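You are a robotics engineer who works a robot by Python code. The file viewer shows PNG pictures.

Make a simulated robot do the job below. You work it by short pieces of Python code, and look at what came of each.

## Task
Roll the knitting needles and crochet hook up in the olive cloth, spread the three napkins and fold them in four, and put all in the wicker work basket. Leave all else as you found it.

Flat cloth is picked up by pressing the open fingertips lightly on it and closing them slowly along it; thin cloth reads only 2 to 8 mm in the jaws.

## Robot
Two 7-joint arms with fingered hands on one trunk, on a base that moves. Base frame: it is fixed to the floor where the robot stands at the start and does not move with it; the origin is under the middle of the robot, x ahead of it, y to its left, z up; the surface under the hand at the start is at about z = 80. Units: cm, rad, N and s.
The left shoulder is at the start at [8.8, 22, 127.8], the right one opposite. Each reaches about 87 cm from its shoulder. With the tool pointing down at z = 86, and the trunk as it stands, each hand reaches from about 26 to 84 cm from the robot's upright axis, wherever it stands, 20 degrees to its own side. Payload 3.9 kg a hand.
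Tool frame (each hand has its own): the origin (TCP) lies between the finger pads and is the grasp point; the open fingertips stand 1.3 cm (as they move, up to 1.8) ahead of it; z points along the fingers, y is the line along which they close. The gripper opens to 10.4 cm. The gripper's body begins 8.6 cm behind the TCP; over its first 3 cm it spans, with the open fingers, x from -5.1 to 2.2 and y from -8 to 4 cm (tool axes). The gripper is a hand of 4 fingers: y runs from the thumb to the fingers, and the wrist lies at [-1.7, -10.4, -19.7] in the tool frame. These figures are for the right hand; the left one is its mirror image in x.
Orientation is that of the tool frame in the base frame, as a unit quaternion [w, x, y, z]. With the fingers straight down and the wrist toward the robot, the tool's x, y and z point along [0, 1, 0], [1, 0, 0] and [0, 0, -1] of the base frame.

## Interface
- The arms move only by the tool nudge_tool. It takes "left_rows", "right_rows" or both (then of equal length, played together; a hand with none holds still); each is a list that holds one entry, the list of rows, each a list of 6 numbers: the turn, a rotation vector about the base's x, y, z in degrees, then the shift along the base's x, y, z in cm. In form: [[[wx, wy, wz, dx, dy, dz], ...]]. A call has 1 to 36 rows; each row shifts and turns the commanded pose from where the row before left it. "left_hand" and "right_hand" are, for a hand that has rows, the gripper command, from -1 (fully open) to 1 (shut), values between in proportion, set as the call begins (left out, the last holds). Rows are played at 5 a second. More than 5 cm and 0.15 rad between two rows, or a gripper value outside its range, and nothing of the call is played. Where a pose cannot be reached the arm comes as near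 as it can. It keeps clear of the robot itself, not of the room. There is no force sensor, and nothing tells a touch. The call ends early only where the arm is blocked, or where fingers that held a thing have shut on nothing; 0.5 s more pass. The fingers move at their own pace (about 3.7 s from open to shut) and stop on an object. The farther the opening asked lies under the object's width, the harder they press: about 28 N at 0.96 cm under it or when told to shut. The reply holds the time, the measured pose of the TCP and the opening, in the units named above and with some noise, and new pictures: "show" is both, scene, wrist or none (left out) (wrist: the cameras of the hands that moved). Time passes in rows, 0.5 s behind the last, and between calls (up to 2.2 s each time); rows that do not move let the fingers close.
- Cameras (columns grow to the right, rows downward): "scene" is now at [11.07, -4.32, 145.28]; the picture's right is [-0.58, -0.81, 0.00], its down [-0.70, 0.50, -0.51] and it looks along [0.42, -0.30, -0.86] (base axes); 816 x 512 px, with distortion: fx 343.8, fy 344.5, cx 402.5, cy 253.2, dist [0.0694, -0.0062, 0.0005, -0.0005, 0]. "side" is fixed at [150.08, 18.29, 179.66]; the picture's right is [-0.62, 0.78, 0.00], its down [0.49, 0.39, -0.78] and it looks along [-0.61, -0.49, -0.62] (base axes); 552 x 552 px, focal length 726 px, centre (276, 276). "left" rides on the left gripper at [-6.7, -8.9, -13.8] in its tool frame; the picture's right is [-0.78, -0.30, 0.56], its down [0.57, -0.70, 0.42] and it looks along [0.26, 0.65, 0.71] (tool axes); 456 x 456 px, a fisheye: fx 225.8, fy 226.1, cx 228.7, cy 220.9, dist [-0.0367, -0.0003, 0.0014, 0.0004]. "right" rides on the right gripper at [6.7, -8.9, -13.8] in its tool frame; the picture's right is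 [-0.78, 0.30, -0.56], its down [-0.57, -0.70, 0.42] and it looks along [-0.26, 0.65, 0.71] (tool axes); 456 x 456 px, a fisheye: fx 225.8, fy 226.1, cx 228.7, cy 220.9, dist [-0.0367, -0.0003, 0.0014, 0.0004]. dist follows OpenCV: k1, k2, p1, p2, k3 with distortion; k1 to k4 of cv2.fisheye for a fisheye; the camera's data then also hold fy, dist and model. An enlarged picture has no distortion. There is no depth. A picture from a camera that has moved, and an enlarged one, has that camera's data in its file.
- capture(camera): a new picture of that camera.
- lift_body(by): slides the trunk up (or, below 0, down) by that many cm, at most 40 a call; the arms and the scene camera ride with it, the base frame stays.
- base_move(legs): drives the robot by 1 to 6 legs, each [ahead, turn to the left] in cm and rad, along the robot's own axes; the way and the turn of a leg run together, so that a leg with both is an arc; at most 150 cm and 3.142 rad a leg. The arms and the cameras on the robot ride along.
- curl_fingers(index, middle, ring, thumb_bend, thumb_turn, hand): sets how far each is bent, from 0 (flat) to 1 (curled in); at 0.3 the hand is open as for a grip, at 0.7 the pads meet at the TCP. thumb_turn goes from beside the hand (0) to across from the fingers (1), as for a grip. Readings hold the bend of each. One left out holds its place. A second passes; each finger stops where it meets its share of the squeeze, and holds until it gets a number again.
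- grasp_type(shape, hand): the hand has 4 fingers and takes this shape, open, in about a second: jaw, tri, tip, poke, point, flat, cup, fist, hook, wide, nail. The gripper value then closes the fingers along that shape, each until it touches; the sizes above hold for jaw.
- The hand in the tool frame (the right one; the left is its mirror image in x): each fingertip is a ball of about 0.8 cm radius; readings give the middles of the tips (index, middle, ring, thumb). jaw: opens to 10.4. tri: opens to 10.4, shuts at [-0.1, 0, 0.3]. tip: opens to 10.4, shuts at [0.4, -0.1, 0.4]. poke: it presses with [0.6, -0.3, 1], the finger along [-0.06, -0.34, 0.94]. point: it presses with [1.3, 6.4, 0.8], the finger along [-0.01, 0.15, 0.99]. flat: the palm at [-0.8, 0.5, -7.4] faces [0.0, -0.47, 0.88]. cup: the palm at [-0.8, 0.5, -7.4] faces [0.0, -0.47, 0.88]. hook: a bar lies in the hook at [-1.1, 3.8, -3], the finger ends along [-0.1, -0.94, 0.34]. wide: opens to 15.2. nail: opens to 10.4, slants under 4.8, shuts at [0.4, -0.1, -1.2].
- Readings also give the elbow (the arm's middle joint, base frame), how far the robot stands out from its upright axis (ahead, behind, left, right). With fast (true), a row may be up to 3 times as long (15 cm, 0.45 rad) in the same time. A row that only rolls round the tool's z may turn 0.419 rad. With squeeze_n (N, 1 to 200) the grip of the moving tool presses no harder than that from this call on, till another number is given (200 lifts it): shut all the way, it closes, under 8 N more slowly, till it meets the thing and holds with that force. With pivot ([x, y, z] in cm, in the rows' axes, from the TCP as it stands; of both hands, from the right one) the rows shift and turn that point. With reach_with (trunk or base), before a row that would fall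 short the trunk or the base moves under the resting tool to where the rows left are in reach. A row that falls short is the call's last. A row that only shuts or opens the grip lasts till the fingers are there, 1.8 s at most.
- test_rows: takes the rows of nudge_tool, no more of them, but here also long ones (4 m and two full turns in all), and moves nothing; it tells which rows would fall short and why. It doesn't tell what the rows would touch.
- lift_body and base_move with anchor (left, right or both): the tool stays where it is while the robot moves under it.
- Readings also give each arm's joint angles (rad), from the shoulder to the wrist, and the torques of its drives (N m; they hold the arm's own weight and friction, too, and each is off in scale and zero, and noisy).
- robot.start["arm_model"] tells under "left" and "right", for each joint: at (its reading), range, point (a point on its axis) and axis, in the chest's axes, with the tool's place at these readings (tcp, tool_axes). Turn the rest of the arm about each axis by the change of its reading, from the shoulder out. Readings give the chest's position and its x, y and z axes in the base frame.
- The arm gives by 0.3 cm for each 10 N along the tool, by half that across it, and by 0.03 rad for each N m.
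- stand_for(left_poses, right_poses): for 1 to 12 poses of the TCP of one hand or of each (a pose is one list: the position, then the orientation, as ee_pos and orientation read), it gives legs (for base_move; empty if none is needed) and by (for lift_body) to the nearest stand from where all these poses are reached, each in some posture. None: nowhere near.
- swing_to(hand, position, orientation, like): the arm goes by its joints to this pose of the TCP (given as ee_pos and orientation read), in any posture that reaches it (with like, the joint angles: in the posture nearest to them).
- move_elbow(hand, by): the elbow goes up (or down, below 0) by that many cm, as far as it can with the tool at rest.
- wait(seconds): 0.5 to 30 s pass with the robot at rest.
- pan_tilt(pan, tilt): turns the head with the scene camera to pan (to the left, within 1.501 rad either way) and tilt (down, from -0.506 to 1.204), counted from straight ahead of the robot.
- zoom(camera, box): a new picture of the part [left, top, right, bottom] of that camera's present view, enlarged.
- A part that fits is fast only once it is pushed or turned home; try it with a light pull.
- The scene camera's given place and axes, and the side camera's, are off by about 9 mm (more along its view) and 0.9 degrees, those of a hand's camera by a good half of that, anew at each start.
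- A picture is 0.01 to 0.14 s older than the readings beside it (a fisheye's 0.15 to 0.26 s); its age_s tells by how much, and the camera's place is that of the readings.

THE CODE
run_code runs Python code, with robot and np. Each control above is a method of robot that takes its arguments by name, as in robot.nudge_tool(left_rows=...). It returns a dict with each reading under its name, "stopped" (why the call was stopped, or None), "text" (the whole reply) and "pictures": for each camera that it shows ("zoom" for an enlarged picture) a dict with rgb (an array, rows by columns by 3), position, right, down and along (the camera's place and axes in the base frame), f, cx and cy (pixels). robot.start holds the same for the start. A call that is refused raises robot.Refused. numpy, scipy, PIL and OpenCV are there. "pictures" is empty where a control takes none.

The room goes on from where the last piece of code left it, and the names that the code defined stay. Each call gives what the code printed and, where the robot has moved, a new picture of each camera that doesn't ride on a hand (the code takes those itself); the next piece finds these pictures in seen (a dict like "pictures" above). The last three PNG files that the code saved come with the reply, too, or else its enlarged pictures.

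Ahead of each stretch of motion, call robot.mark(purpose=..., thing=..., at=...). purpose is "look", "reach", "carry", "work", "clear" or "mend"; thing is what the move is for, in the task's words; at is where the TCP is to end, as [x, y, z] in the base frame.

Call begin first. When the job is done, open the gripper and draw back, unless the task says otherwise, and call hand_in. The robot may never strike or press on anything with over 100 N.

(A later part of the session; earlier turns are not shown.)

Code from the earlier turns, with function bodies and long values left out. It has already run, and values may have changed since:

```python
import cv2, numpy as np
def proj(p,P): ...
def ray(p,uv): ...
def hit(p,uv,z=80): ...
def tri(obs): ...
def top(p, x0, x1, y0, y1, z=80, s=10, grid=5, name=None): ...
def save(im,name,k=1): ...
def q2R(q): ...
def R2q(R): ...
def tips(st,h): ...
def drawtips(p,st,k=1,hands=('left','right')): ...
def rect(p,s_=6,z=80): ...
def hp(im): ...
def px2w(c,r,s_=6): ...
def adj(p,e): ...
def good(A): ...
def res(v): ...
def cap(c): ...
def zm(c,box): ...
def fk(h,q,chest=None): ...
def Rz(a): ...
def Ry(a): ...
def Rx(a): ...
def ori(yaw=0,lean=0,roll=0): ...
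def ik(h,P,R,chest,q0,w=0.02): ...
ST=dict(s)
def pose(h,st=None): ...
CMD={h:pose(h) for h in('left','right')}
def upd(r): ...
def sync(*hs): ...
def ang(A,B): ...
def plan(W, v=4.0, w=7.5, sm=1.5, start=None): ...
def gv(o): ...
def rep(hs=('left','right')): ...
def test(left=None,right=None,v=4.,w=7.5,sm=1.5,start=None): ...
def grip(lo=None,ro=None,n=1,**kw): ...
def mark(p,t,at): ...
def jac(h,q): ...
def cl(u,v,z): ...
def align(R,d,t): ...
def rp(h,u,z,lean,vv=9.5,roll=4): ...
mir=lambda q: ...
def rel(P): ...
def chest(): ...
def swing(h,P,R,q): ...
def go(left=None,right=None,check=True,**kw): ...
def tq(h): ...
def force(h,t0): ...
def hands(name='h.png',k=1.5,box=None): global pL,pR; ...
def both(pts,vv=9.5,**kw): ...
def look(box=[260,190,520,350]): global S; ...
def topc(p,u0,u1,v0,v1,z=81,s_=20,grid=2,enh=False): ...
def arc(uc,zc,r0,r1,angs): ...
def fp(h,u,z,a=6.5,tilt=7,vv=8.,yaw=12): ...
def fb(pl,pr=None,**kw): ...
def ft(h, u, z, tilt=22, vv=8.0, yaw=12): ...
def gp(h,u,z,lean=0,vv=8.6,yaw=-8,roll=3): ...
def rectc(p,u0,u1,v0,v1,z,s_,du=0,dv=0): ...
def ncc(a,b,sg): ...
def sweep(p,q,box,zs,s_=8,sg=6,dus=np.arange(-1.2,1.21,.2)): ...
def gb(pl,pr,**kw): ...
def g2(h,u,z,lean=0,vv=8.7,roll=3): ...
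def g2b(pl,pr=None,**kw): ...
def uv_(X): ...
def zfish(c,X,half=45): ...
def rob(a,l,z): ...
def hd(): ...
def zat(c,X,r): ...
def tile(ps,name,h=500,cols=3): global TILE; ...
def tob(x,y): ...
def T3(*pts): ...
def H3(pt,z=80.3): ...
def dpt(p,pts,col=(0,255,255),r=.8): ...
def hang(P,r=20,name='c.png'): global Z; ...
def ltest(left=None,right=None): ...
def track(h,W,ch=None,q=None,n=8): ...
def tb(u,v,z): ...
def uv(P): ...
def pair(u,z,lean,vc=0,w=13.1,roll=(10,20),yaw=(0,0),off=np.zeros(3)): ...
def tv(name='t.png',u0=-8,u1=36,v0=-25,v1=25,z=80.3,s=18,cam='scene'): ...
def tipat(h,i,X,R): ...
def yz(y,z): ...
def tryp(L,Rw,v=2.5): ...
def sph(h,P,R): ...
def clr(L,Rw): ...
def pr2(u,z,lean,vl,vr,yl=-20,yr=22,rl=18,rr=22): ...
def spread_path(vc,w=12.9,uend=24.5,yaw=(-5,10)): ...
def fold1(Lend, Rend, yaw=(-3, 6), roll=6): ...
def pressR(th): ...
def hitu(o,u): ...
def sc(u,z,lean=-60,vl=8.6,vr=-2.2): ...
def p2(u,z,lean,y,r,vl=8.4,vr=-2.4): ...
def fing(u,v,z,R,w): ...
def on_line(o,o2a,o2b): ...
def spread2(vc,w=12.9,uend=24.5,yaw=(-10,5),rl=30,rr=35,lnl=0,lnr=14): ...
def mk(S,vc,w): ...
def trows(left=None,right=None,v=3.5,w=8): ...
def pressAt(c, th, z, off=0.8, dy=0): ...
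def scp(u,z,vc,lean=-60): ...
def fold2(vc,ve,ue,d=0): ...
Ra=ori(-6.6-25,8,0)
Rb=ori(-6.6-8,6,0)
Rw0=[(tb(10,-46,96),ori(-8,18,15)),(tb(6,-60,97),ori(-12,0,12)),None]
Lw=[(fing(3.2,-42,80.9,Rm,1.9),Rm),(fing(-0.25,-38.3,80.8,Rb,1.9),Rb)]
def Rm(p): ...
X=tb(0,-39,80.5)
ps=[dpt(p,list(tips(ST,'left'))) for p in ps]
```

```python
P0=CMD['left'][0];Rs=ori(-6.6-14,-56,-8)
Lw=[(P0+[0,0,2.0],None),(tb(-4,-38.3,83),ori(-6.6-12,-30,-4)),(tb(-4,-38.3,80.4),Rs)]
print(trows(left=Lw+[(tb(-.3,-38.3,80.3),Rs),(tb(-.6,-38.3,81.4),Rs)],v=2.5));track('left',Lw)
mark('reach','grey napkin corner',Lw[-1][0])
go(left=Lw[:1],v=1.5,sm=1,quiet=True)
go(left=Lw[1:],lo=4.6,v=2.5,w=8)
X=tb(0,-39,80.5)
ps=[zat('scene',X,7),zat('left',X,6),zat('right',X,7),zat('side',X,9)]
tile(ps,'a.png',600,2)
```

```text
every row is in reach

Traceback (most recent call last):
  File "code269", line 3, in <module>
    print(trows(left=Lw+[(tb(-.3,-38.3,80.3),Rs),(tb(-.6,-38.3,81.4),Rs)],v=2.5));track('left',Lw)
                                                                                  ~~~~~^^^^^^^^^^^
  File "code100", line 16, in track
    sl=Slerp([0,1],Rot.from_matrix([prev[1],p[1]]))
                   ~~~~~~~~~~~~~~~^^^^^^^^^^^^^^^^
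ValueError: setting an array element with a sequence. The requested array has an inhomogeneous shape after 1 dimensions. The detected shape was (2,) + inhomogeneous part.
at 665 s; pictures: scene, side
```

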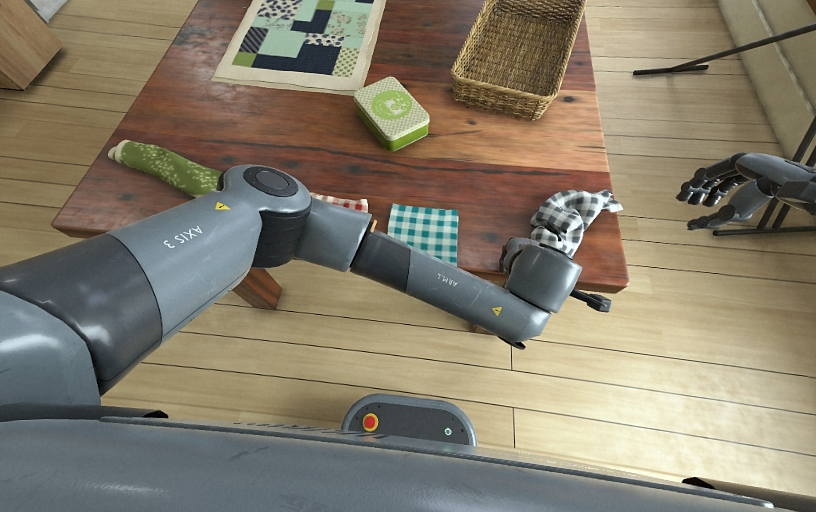

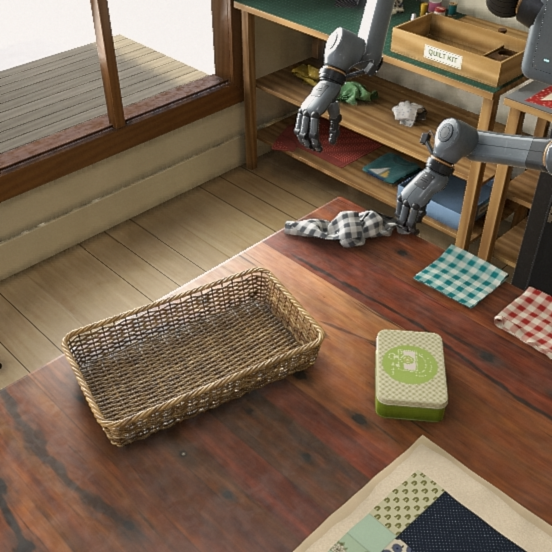

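```python
mark('reach','grey napkin corner',Lw[-1][0])
go(left=Lw[:1],v=1.5,sm=1,quiet=True)
go(left=Lw[1:],lo=4.6,v=2.5,w=8)
X=tb(0,-39,80.5)
ps=[zat('scene',X,7),zat('left',X,6),zat('right',X,7),zat('side',X,9)]
tile(ps,'a.png',600,2)
```

```text
left [ 17.02 -45.57  80.29] err [ 0.1   0.02 -0.11] 0.2 gap 4.47 lowtip 76.71 q [ 0.75 -0.03 -2.15  1.06 -0.83 -1.55  2.45] elb [  6.71  -8.59 104.11]
at 668 s; pictures: scene, side, a.png
```

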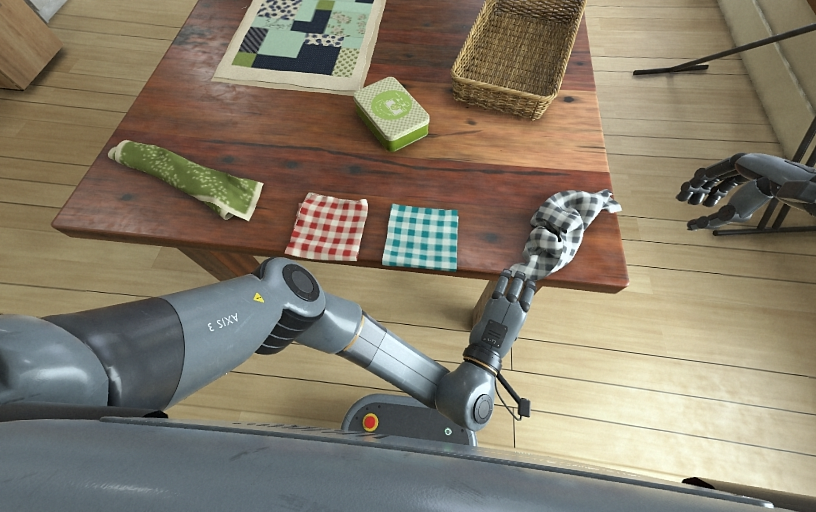

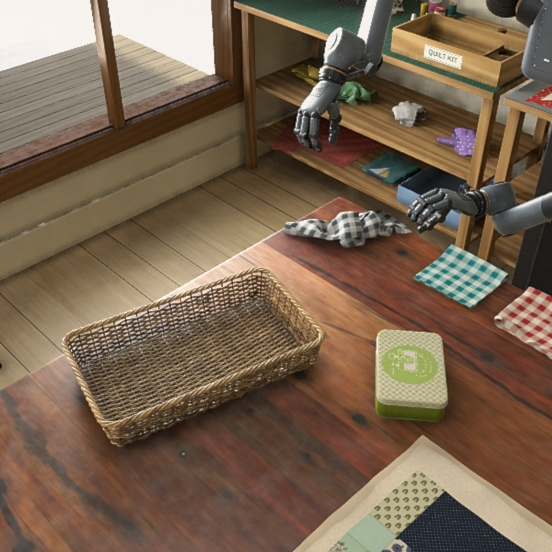

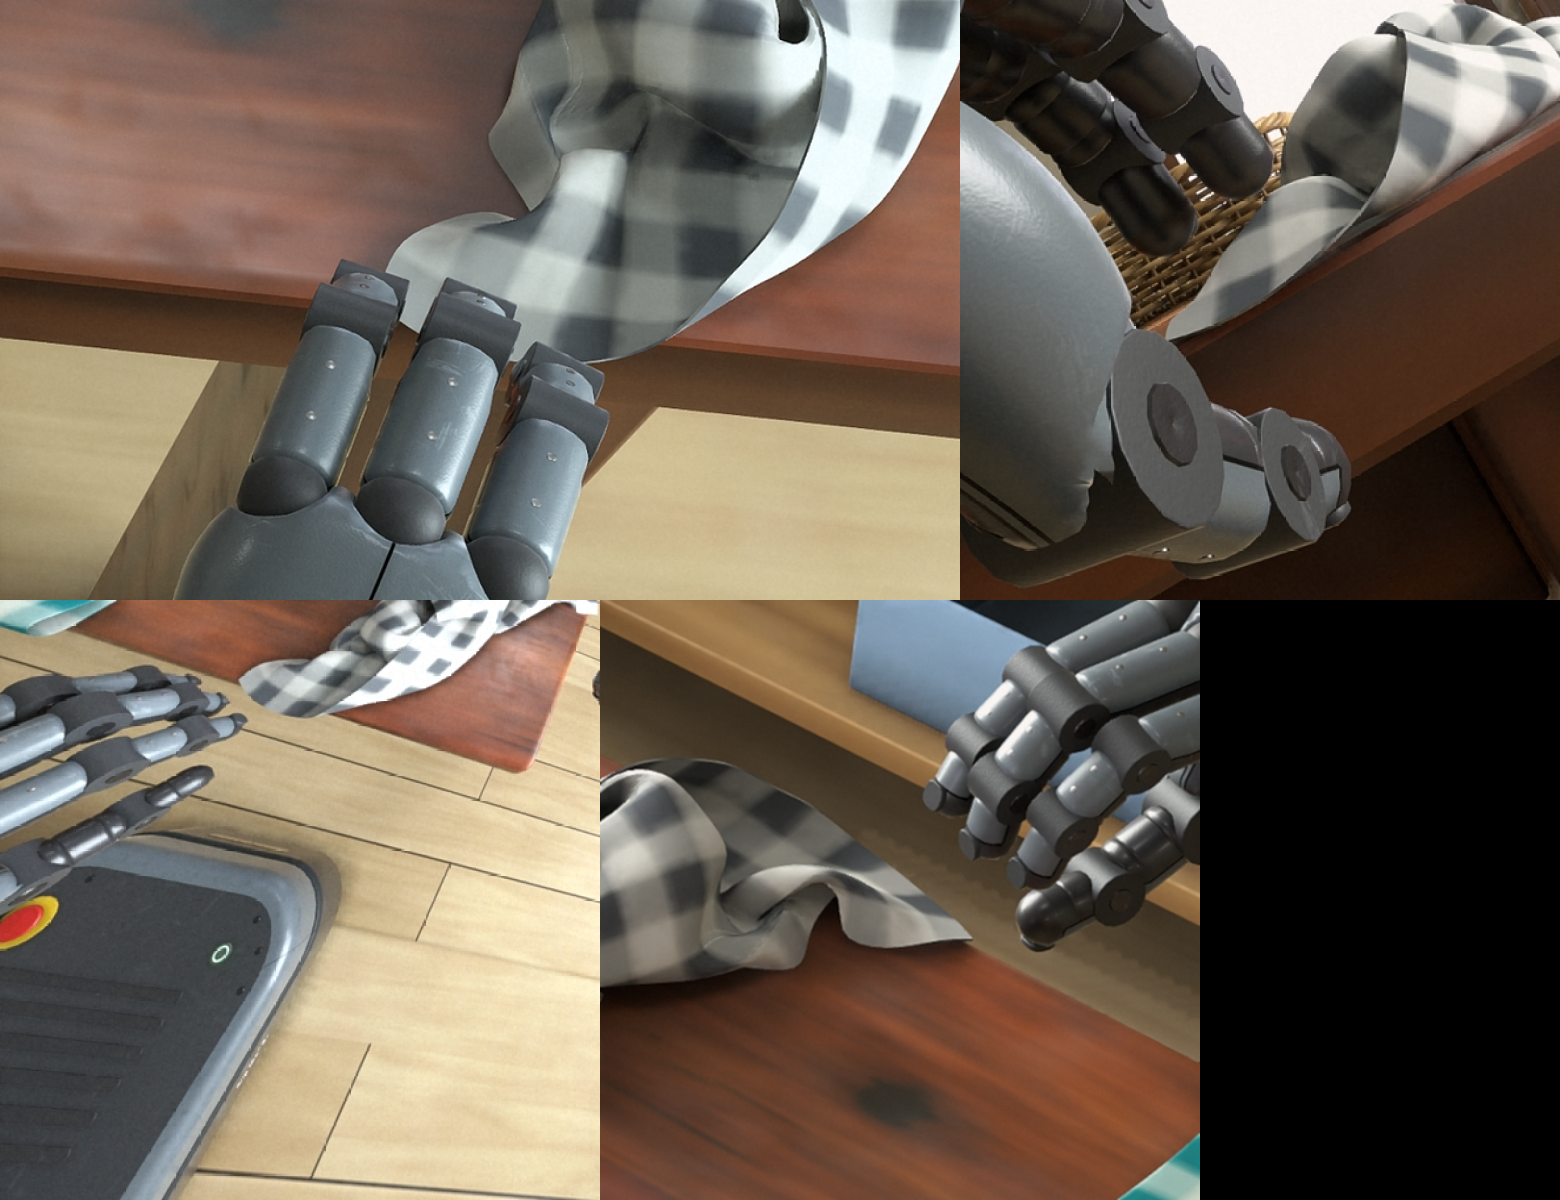

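```python
X,e=T3((972,938),(240,680));print('tip',uv(X),e)
X,e=T3((585,335),(1255,285),(918,897));print('sq1',uv(X),e)
X,e=T3((700,255),(843,838));print('sq2',uv(X),e)
for px in[(405,322),(515,360),(605,360),(680,335),(392,262),(430,222),(500,215)]:print(px,uv(hit(*tob(*px),80.6)),uv(hit(*tob(*px),81.5)))
for px in[(1215,325),(1260,300),(1330,245)]:print(hitu(tob(*px),-1.2))
```

```text
tip [  0.05 -36.86  80.23] [0.38, 0.38]
sq1 [ -0.9  -39.66  80.61] [1.44, 0.83, 0.65]
sq2 [  0.41 -42.22  82.34] [1.08, 1.08]
(405, 322) [ -0.75 -36.97  80.6 ] [ -1.16 -36.71  81.5 ]
(515, 360) [ -1.46 -39.51  80.6 ] [ -1.86 -39.22  81.5 ]
(605, 360) [ -1.23 -41.61  80.6 ] [ -1.64 -41.29  81.5 ]
(680, 335) [ -0.4  -43.41  80.6 ] [ -0.82 -43.07  81.5 ]
(392, 262) [  0.8  -36.71  80.6 ] [  0.36 -36.46  81.5 ]
(430, 222) [  1.96 -37.65  80.6 ] [  1.51 -37.39  81.5 ]
(500, 215) [  2.33 -39.34  80.6 ] [  1.87 -39.05  81.5 ]
[ -1.2  -37.72  80.22]
[ -1.2  -38.77  80.19]
[ -1.2  -40.6   80.44]
at 668 s; pictures: none, as the robot has not moved
```

```python
Rs2=ori(-6.6-10,-52,-3)
Lw=[(fing(0.6,-38.9,83,Rs2,4.6),Rs2),(fing(1.2,-38.9,80.8,Rs2,4.6),Rs2),(fing(-0.15,-38.7,80.75,Rs2,4.6),Rs2),(fing(0.0,-38.7,82.6,Rs2,4.6),Rs2)]
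print([uv(p+R@np.array([0,-3.1,.25])) for p,R in Lw],trows(left=Lw))
mark('mend','grey napkin corner',Lw[-1][0])
go(left=Lw[:2],v=[1.5,1],quiet=True,sm=1)
go(left=Lw[2:3],v=.7,sm=1)
go(left=Lw[3:],v=1.2,sm=1,quiet=True)
X=tb(0,-39,80.5)
ps=[zat('scene',X,7),zat('left',X,6),zat('right',X,5),zat('side',X,8)]
tile(ps,'a.png',600,2)
```

```text
[array([ -3.31, -38.2 ,  78.24]), array([ -2.71, -38.2 ,  76.04]), array([ -4.06, -38.  ,  75.99]), array([ -3.91, -38.  ,  77.84])] every row is in reach

left [ 18.71 -45.81  78.65] err [ 0.17 -0.05  0.07] 0.2 gap 4.59 lowtip 75.18 q [ 0.52 -0.06 -1.86  0.91 -1.03 -1.42  2.3 ] elb [  1.7   -8.41 101.21]
at 672 s; pictures: scene, side, a.png
```

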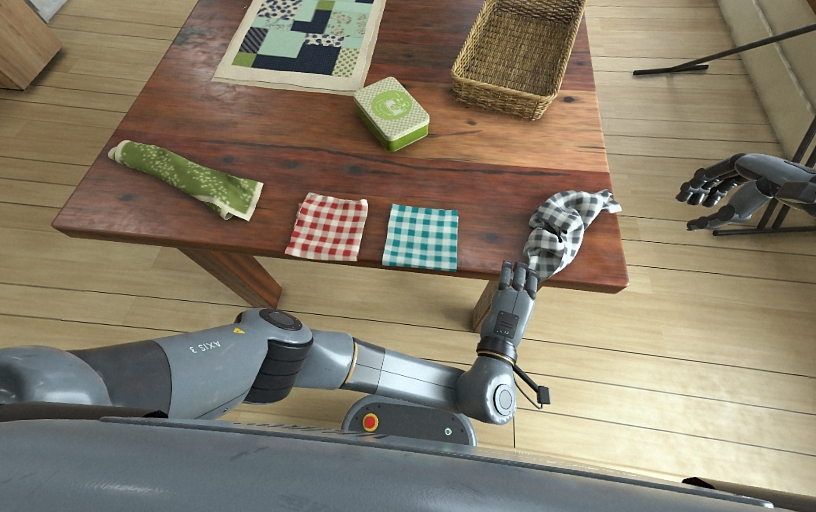

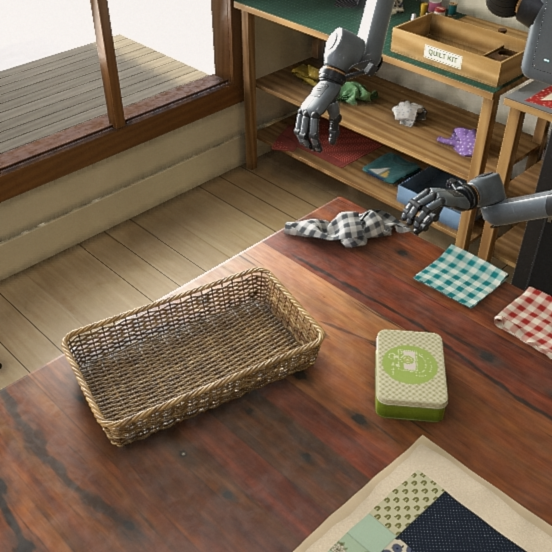

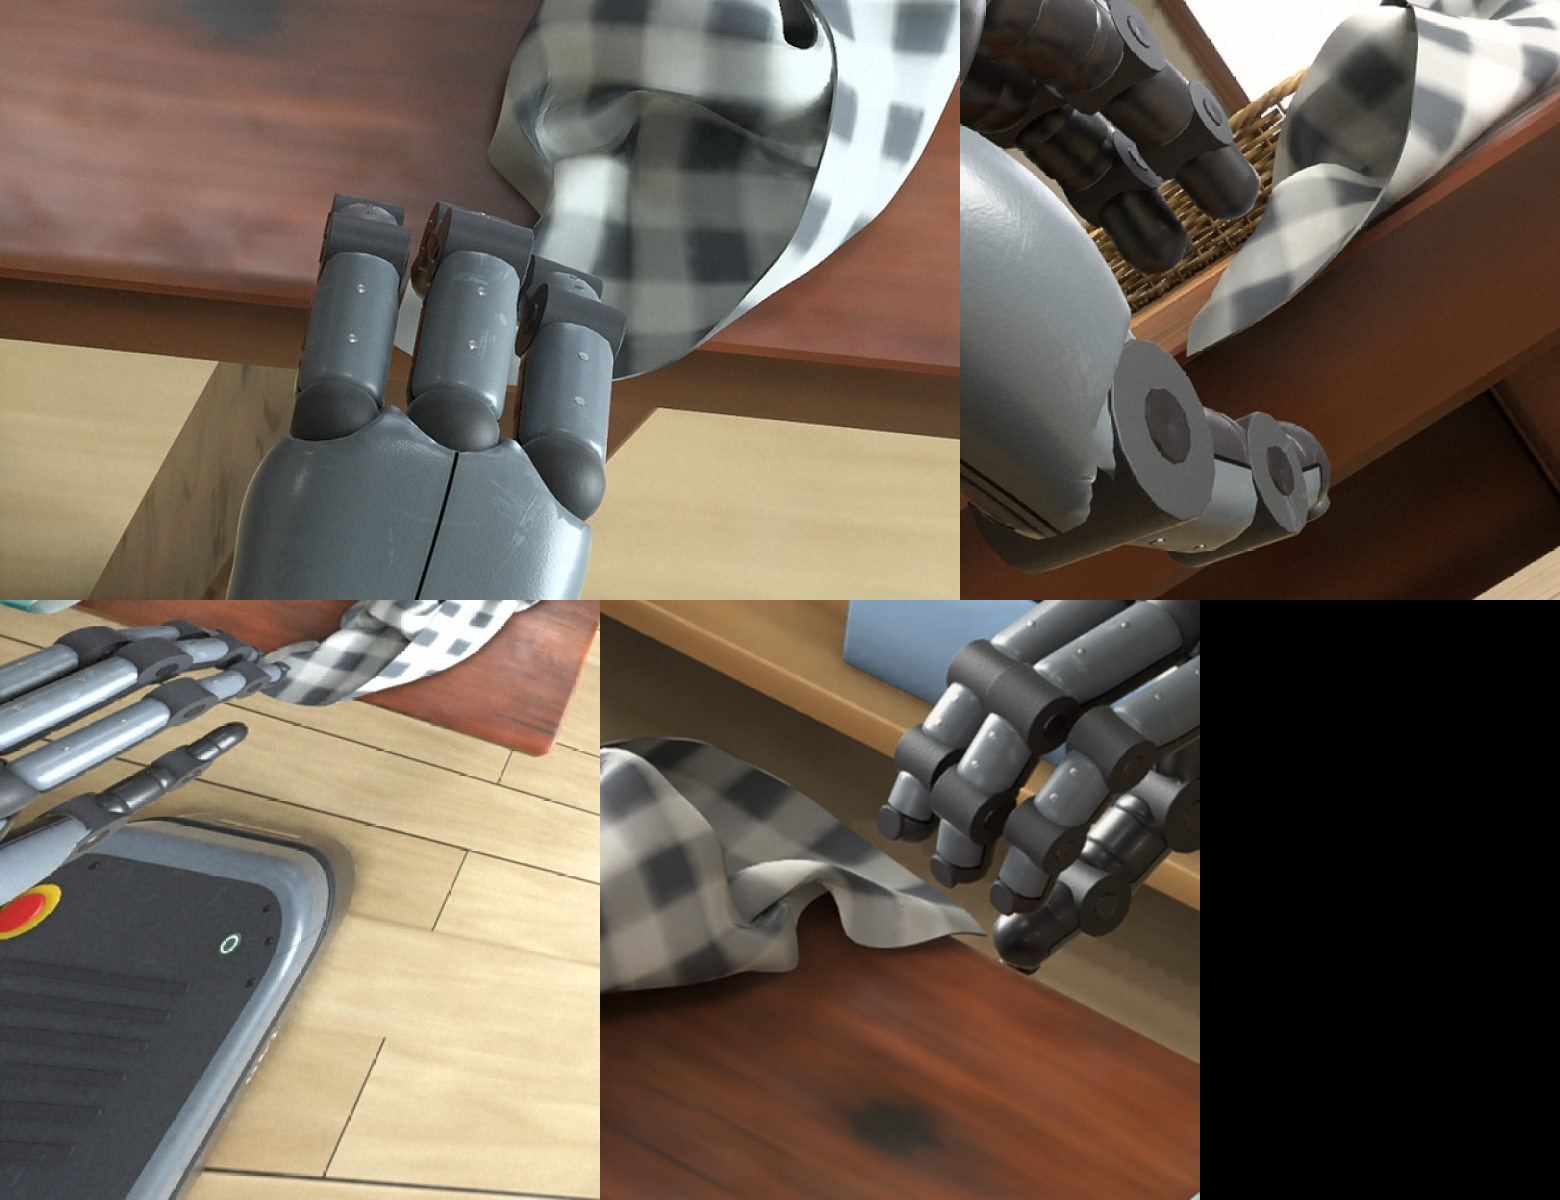

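```python
Rs3=ori(-6.6-12,-57,-5)
mark('reach','grey napkin corner',tb(-.55,-38.7,81.4))
go(left=[(tb(-1.3,-38.6,80.7),Rs3),(tb(-.6,-38.7,81.4),Rs3)],lo=0,v=[.6,.35],sm=1,post=4,squeeze_n=15)
print([np.round(uv(t),2) for t in tips(ST,'left')]);print(ST['left_fingertips'])
X=tb(0,-39,81)
ps=[zat('scene',X,7),zat('left',X,5),zat('right',X,5),zat('side',X,8)]
tile(ps,'a.png',520,2)
Lw=[(tb(2,-39,90),ori(-18,-42,-8)),(tb(7,-39,103),ori(-16,-28,-18)),(tb(9,-38,117),ori(-14,-18,-25))]
print(trows(left=Lw));track('left',Lw)
```

```text
left [ 20.35 -46.4   81.38] err [ 0.09 -0.03 -0.02] 0.3 gap 0.0 lowtip 79.98 q [ 0.55 -0.01 -1.8   0.95 -1.16 -1.38  2.33] elb [  2.99  -7.28 101.61]
[array([ -0.27, -39.45,  81.43]), array([  0.19, -37.81,  81.27]), array([  0.37, -36.04,  81.34]), array([ -0.52, -38.54,  80.78])]
[[-0.64, 0.25, 0.35], [1.07, 0.18, 0.37], [2.81, 0.14, 0.02], [0.19, -0.53, 0.27]]
every row is in reach

[ 0.64  0.19 -1.6   1.49 -0.84 -1.25  1.92] 0.0
[ 0.78  0.28 -1.28  1.84 -0.28 -1.21  1.59] 0.0
[ 0.96  0.25 -0.94  1.97  0.2  -1.42  1.41] 0.0
at 674 s; pictures: scene, side, a.png
```

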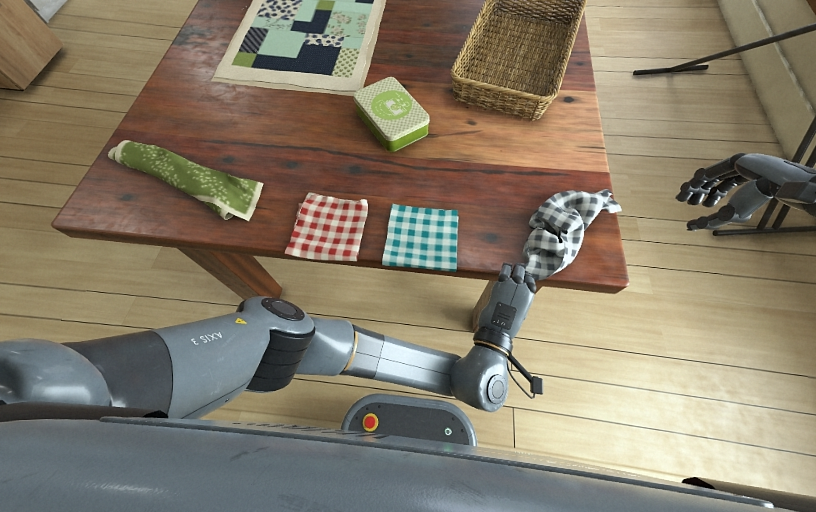

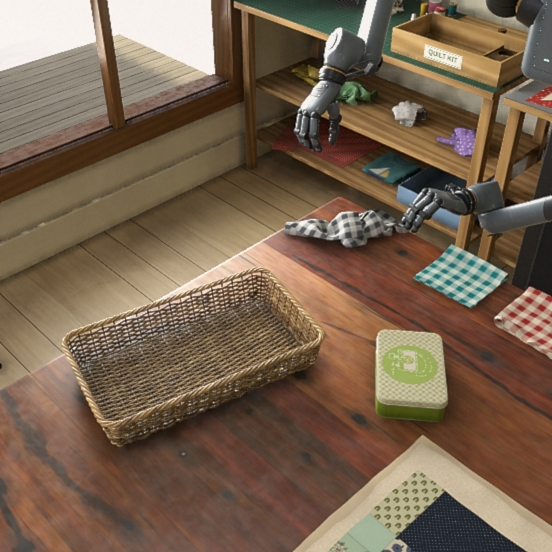

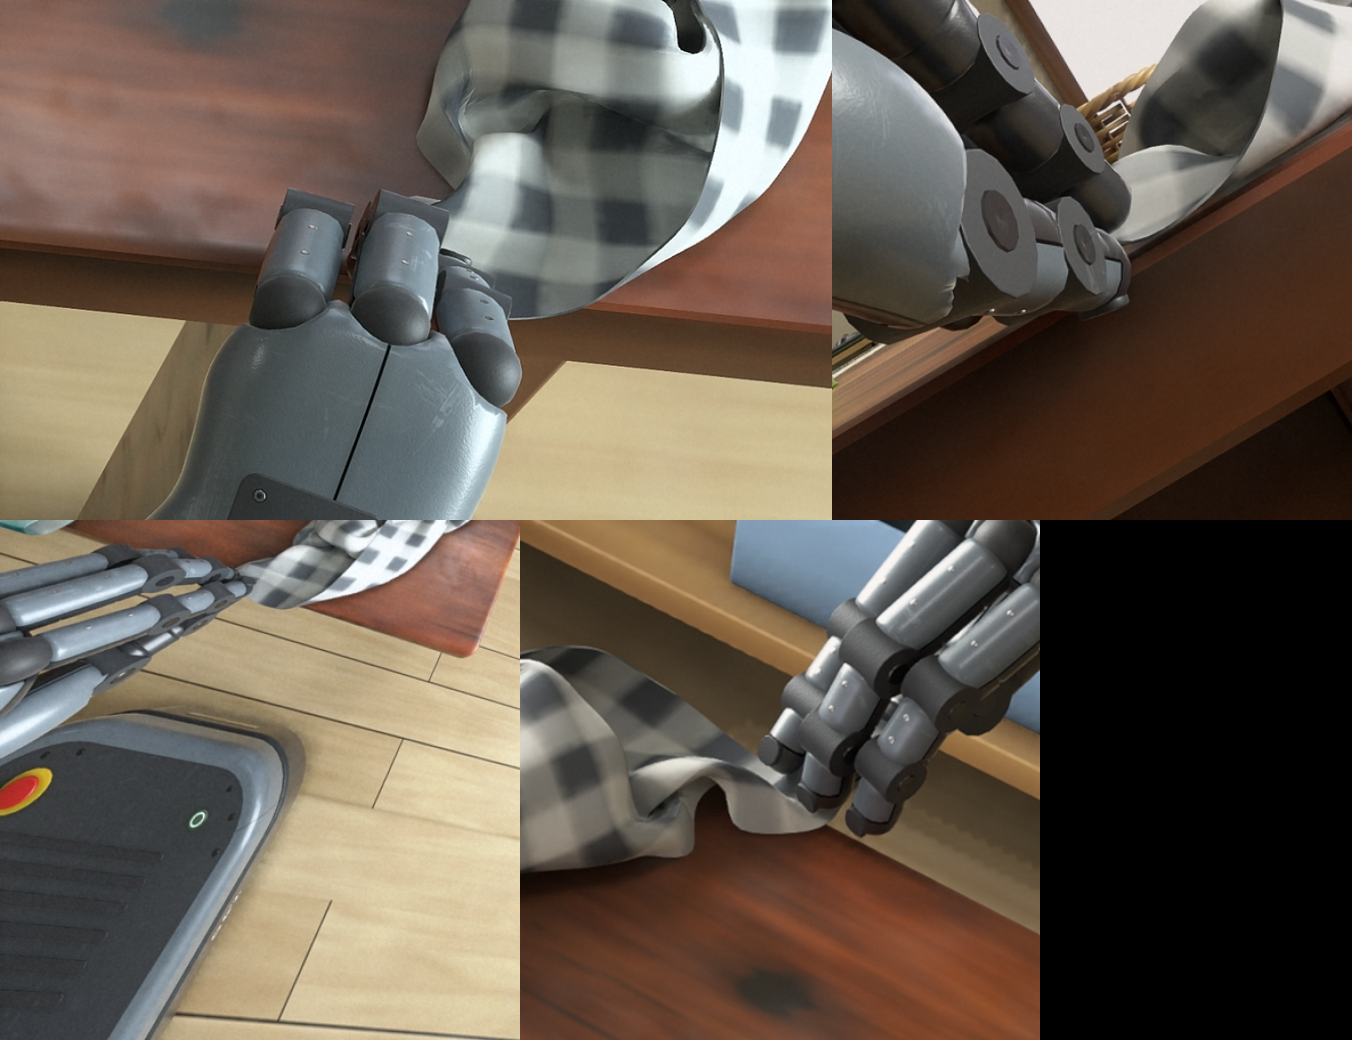

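```python
mark('work','grey napkin',Lw[-1][0])
go(left=Lw,v=3,post=2)
```

```text
left [ 30.   -46.82 116.94] err [ 0.13 -0.04 -0.06] 0.3 gap 0.0 lowtip 115.05 q [ 0.95  0.24 -0.94  1.96  0.19 -1.42  1.39] elb [ 14.98  -4.   111.68]
at 678 s; pictures: scene, side
```

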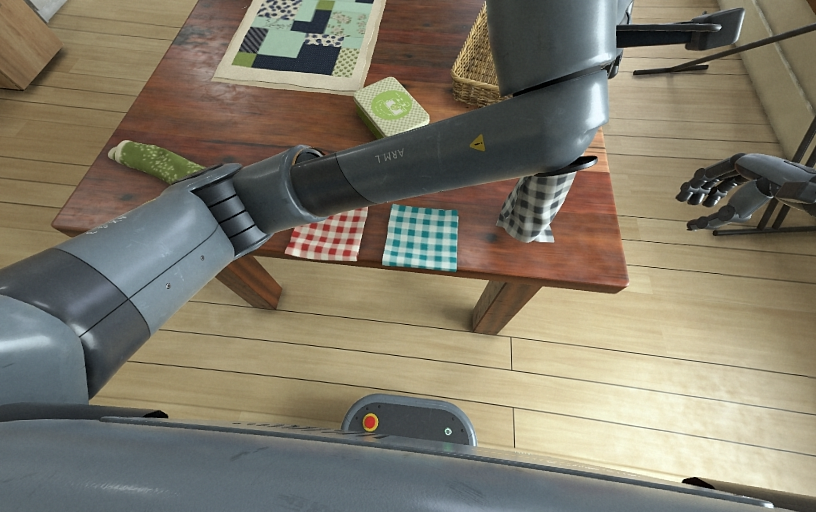

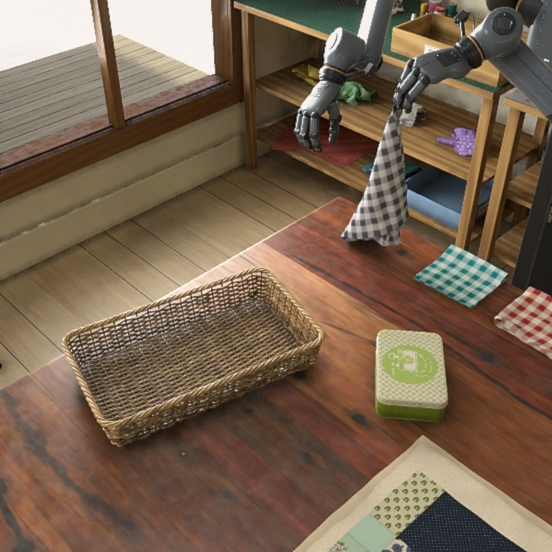

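```python
X=tb(9,-40,98)
ps=[zat('scene',X,17),zat('side',X,20),cap('left'),cap('right')]
tile(ps,'a.png',700,2)
```

```text
at 681 s; pictures: a.png
```

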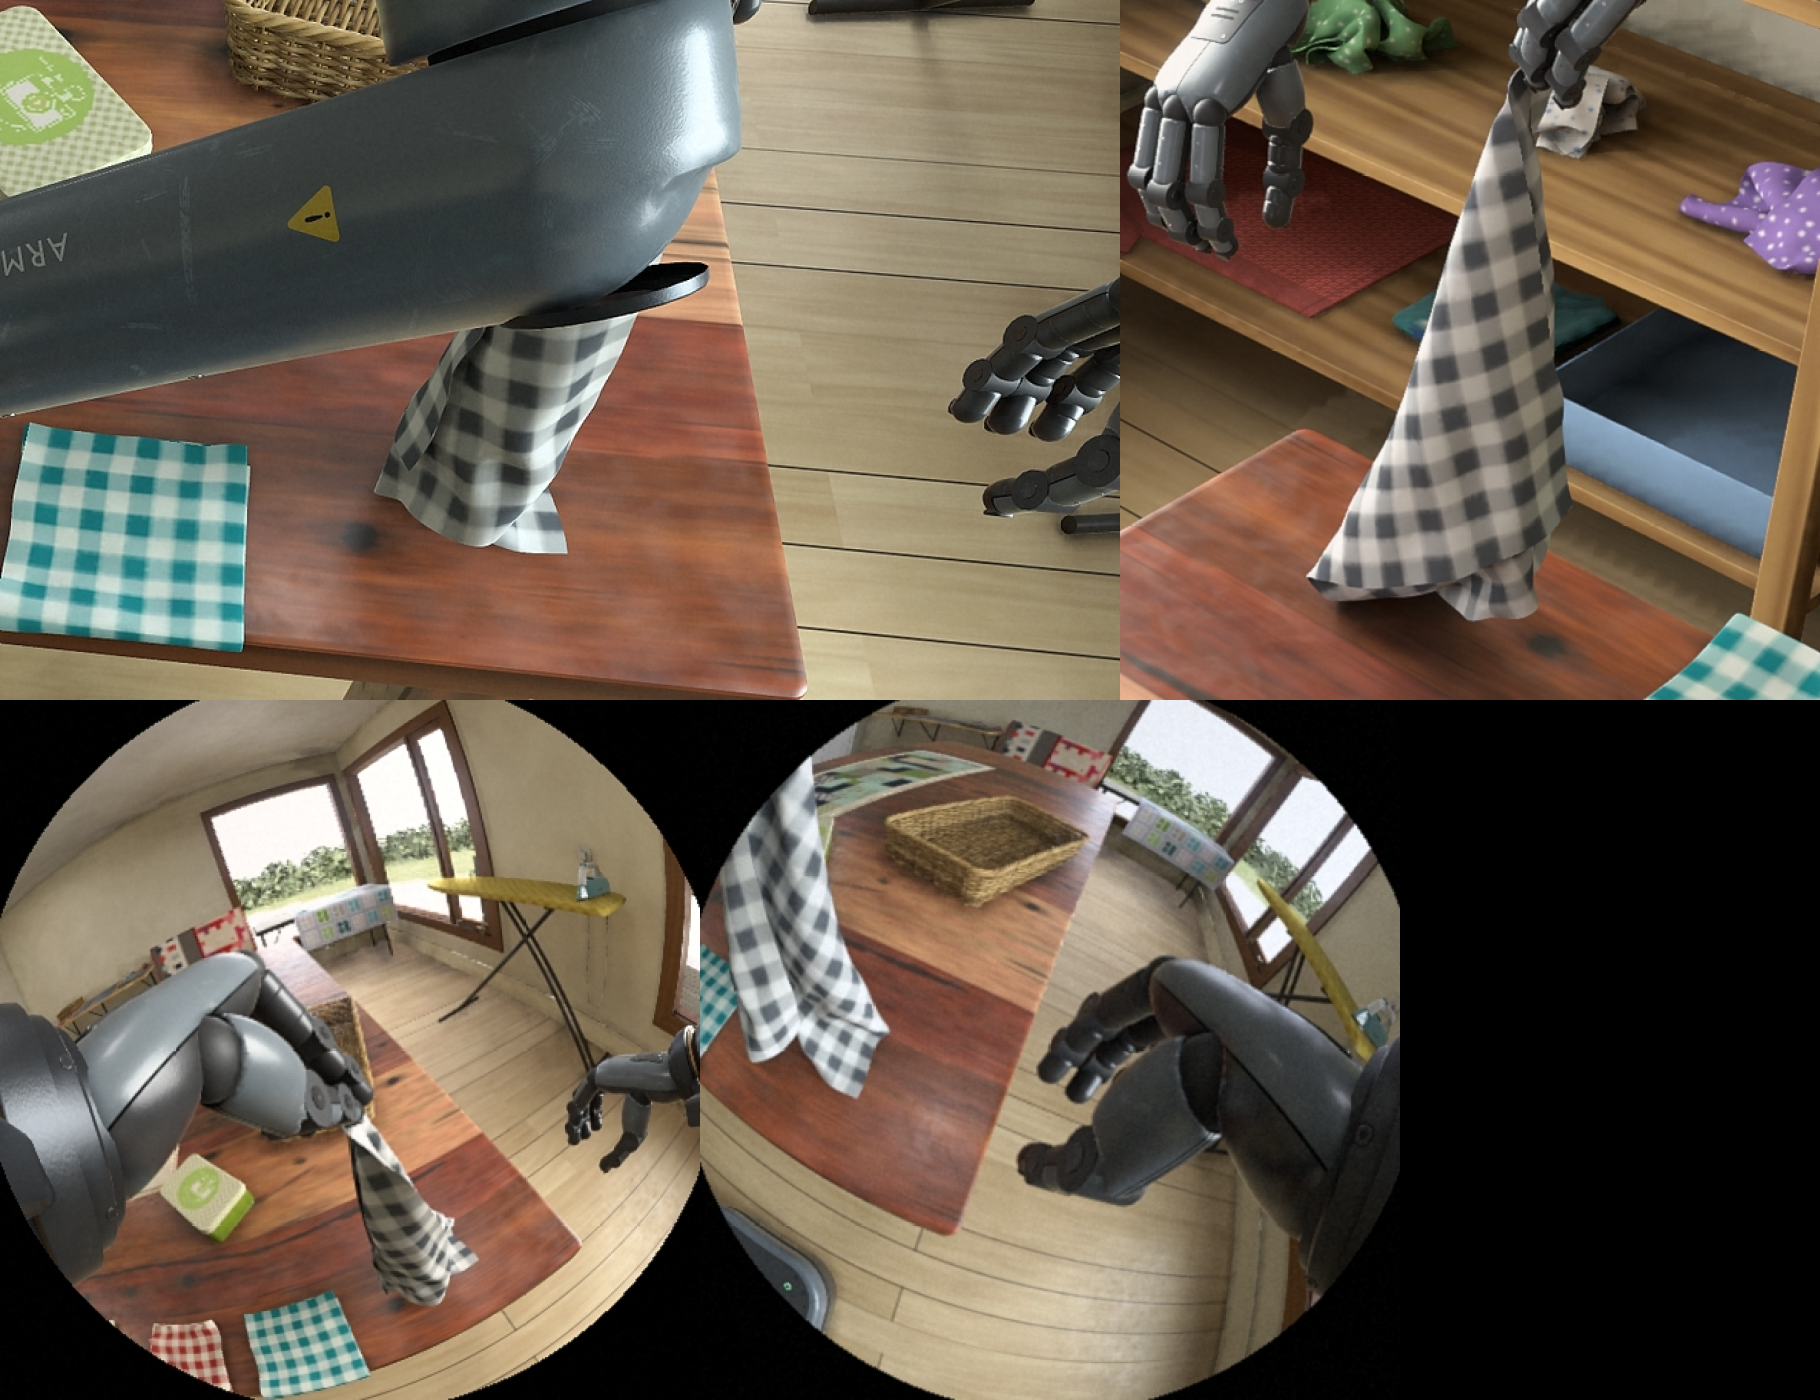

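```python
X=tb(9,-37,92)
ps=[zat('scene',X,10),zat('side',X,12),zat('left',tb(9,-38,105),7),zat('side',tb(9,-38,113),8),zat('right',tb(9,-39,95),14)]
tile(ps,'a.png',600,3)
```

```text
at 681 s; pictures: none, as the robot has not moved
```

View a.png

```text
The path a.png is not an absolute path, it should start with `/`. Maybe you meant /a.png?
```

```python
tile(ps,'b.png',600,2)
import os;print(os.getcwd(),[p['rgb'].shape for p in ps])
```

```text
/workdir/runs/start0 [(510, 816, 3), (552, 552, 3), (456, 456, 3), (552, 552, 3), (456, 456, 3)]
at 681 s; pictures: b.png
```

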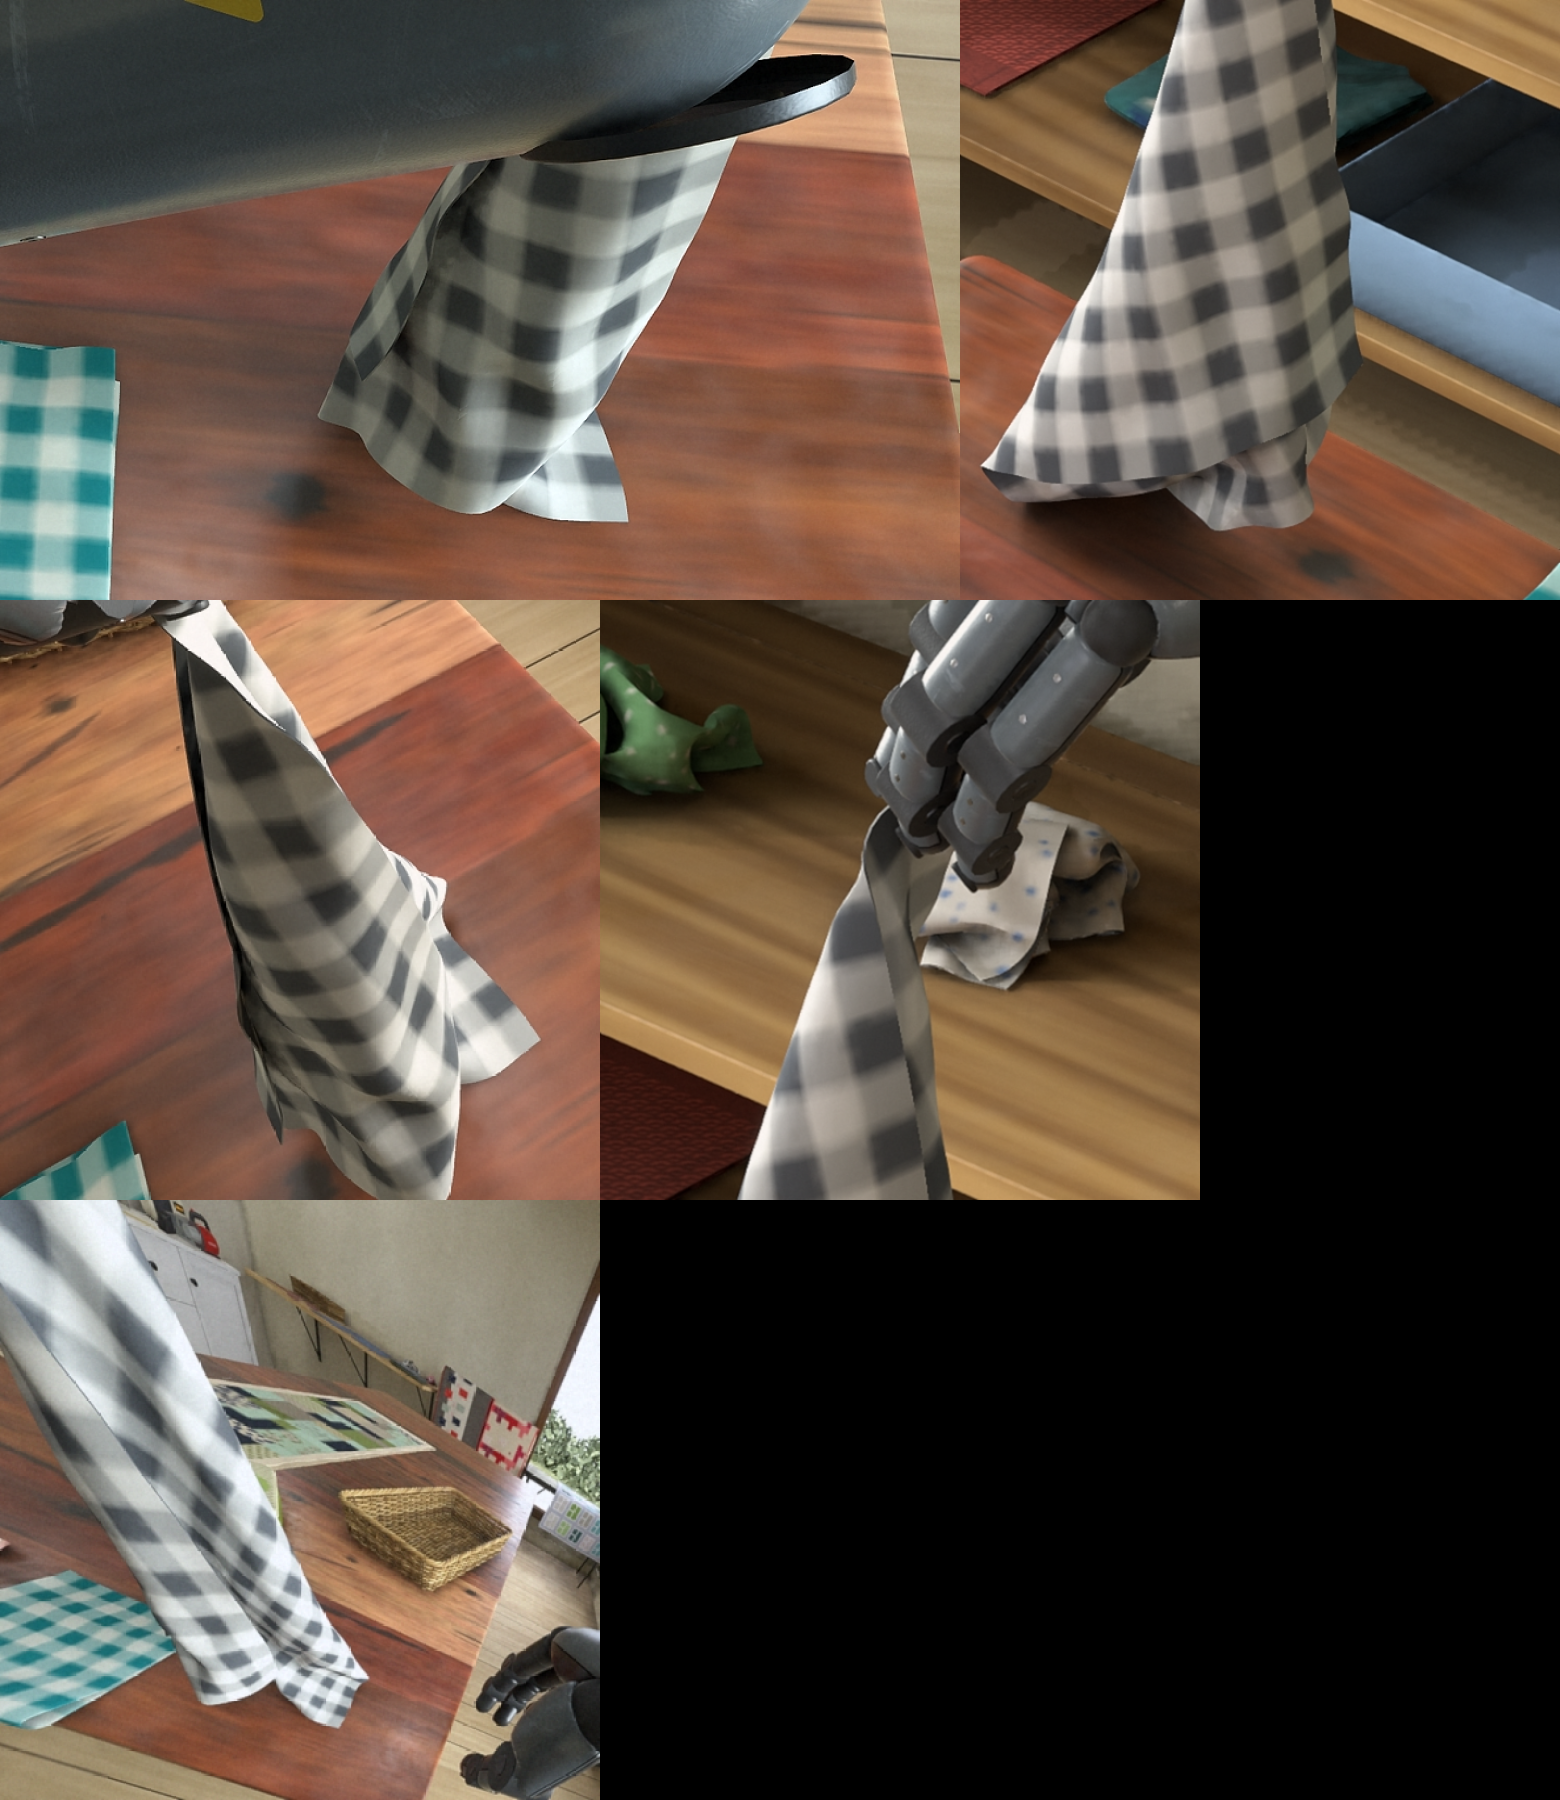

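```python
X,e=T3((362,380),(1362,358),(282,1143));print(uv(X),e)
Lw=[(tb(10,-37,124.5),ori(-25,-5,-40))]
print(trows(left=Lw));track('left',Lw)
mark('work','grey napkin',Lw[-1][0])
go(left=Lw,v=3,post=3)
```

```text
[  6.9  -33.52  89.9 ] [0.27, 0.08, 0.25]
every row is in reach

[ 1.01  0.22 -0.58  1.89  0.76 -1.39  1.18] 0.0
left [ 31.14 -45.92 124.45] err [ 0.16 -0.02 -0.05] 0.4 gap 0.0 lowtip 121.84 q [ 1.01  0.23 -0.58  1.89  0.77 -1.38  1.18] elb [ 16.3   -4.2  113.91]
at 683 s; pictures: scene, side
```

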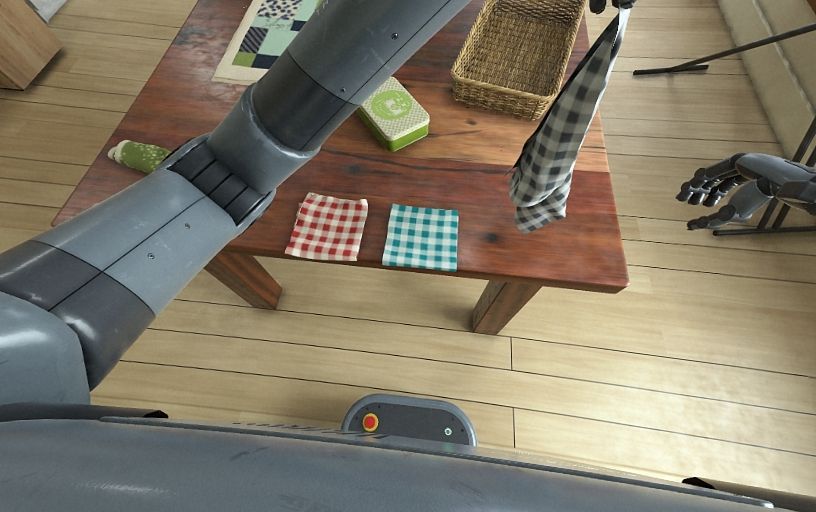

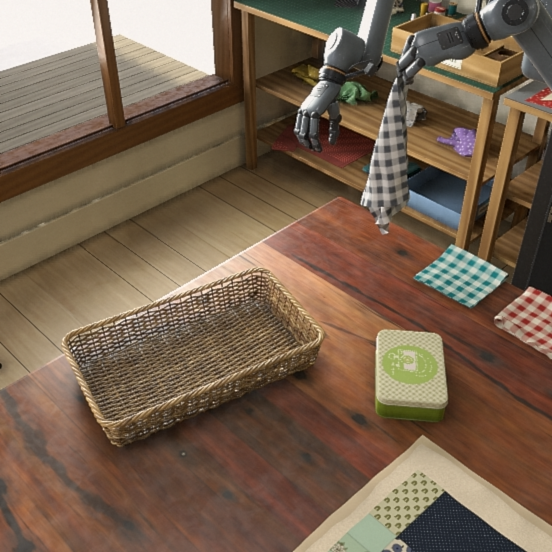

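```python
X=tb(10,-37,104)
ps=[zat('scene',X-[0,0,6],15),zat('side',X,22),zat('left',X,10),zat('right',X,22)]
tile(ps,'a.png',680,2)
```

```text
at 686 s; pictures: a.png
```

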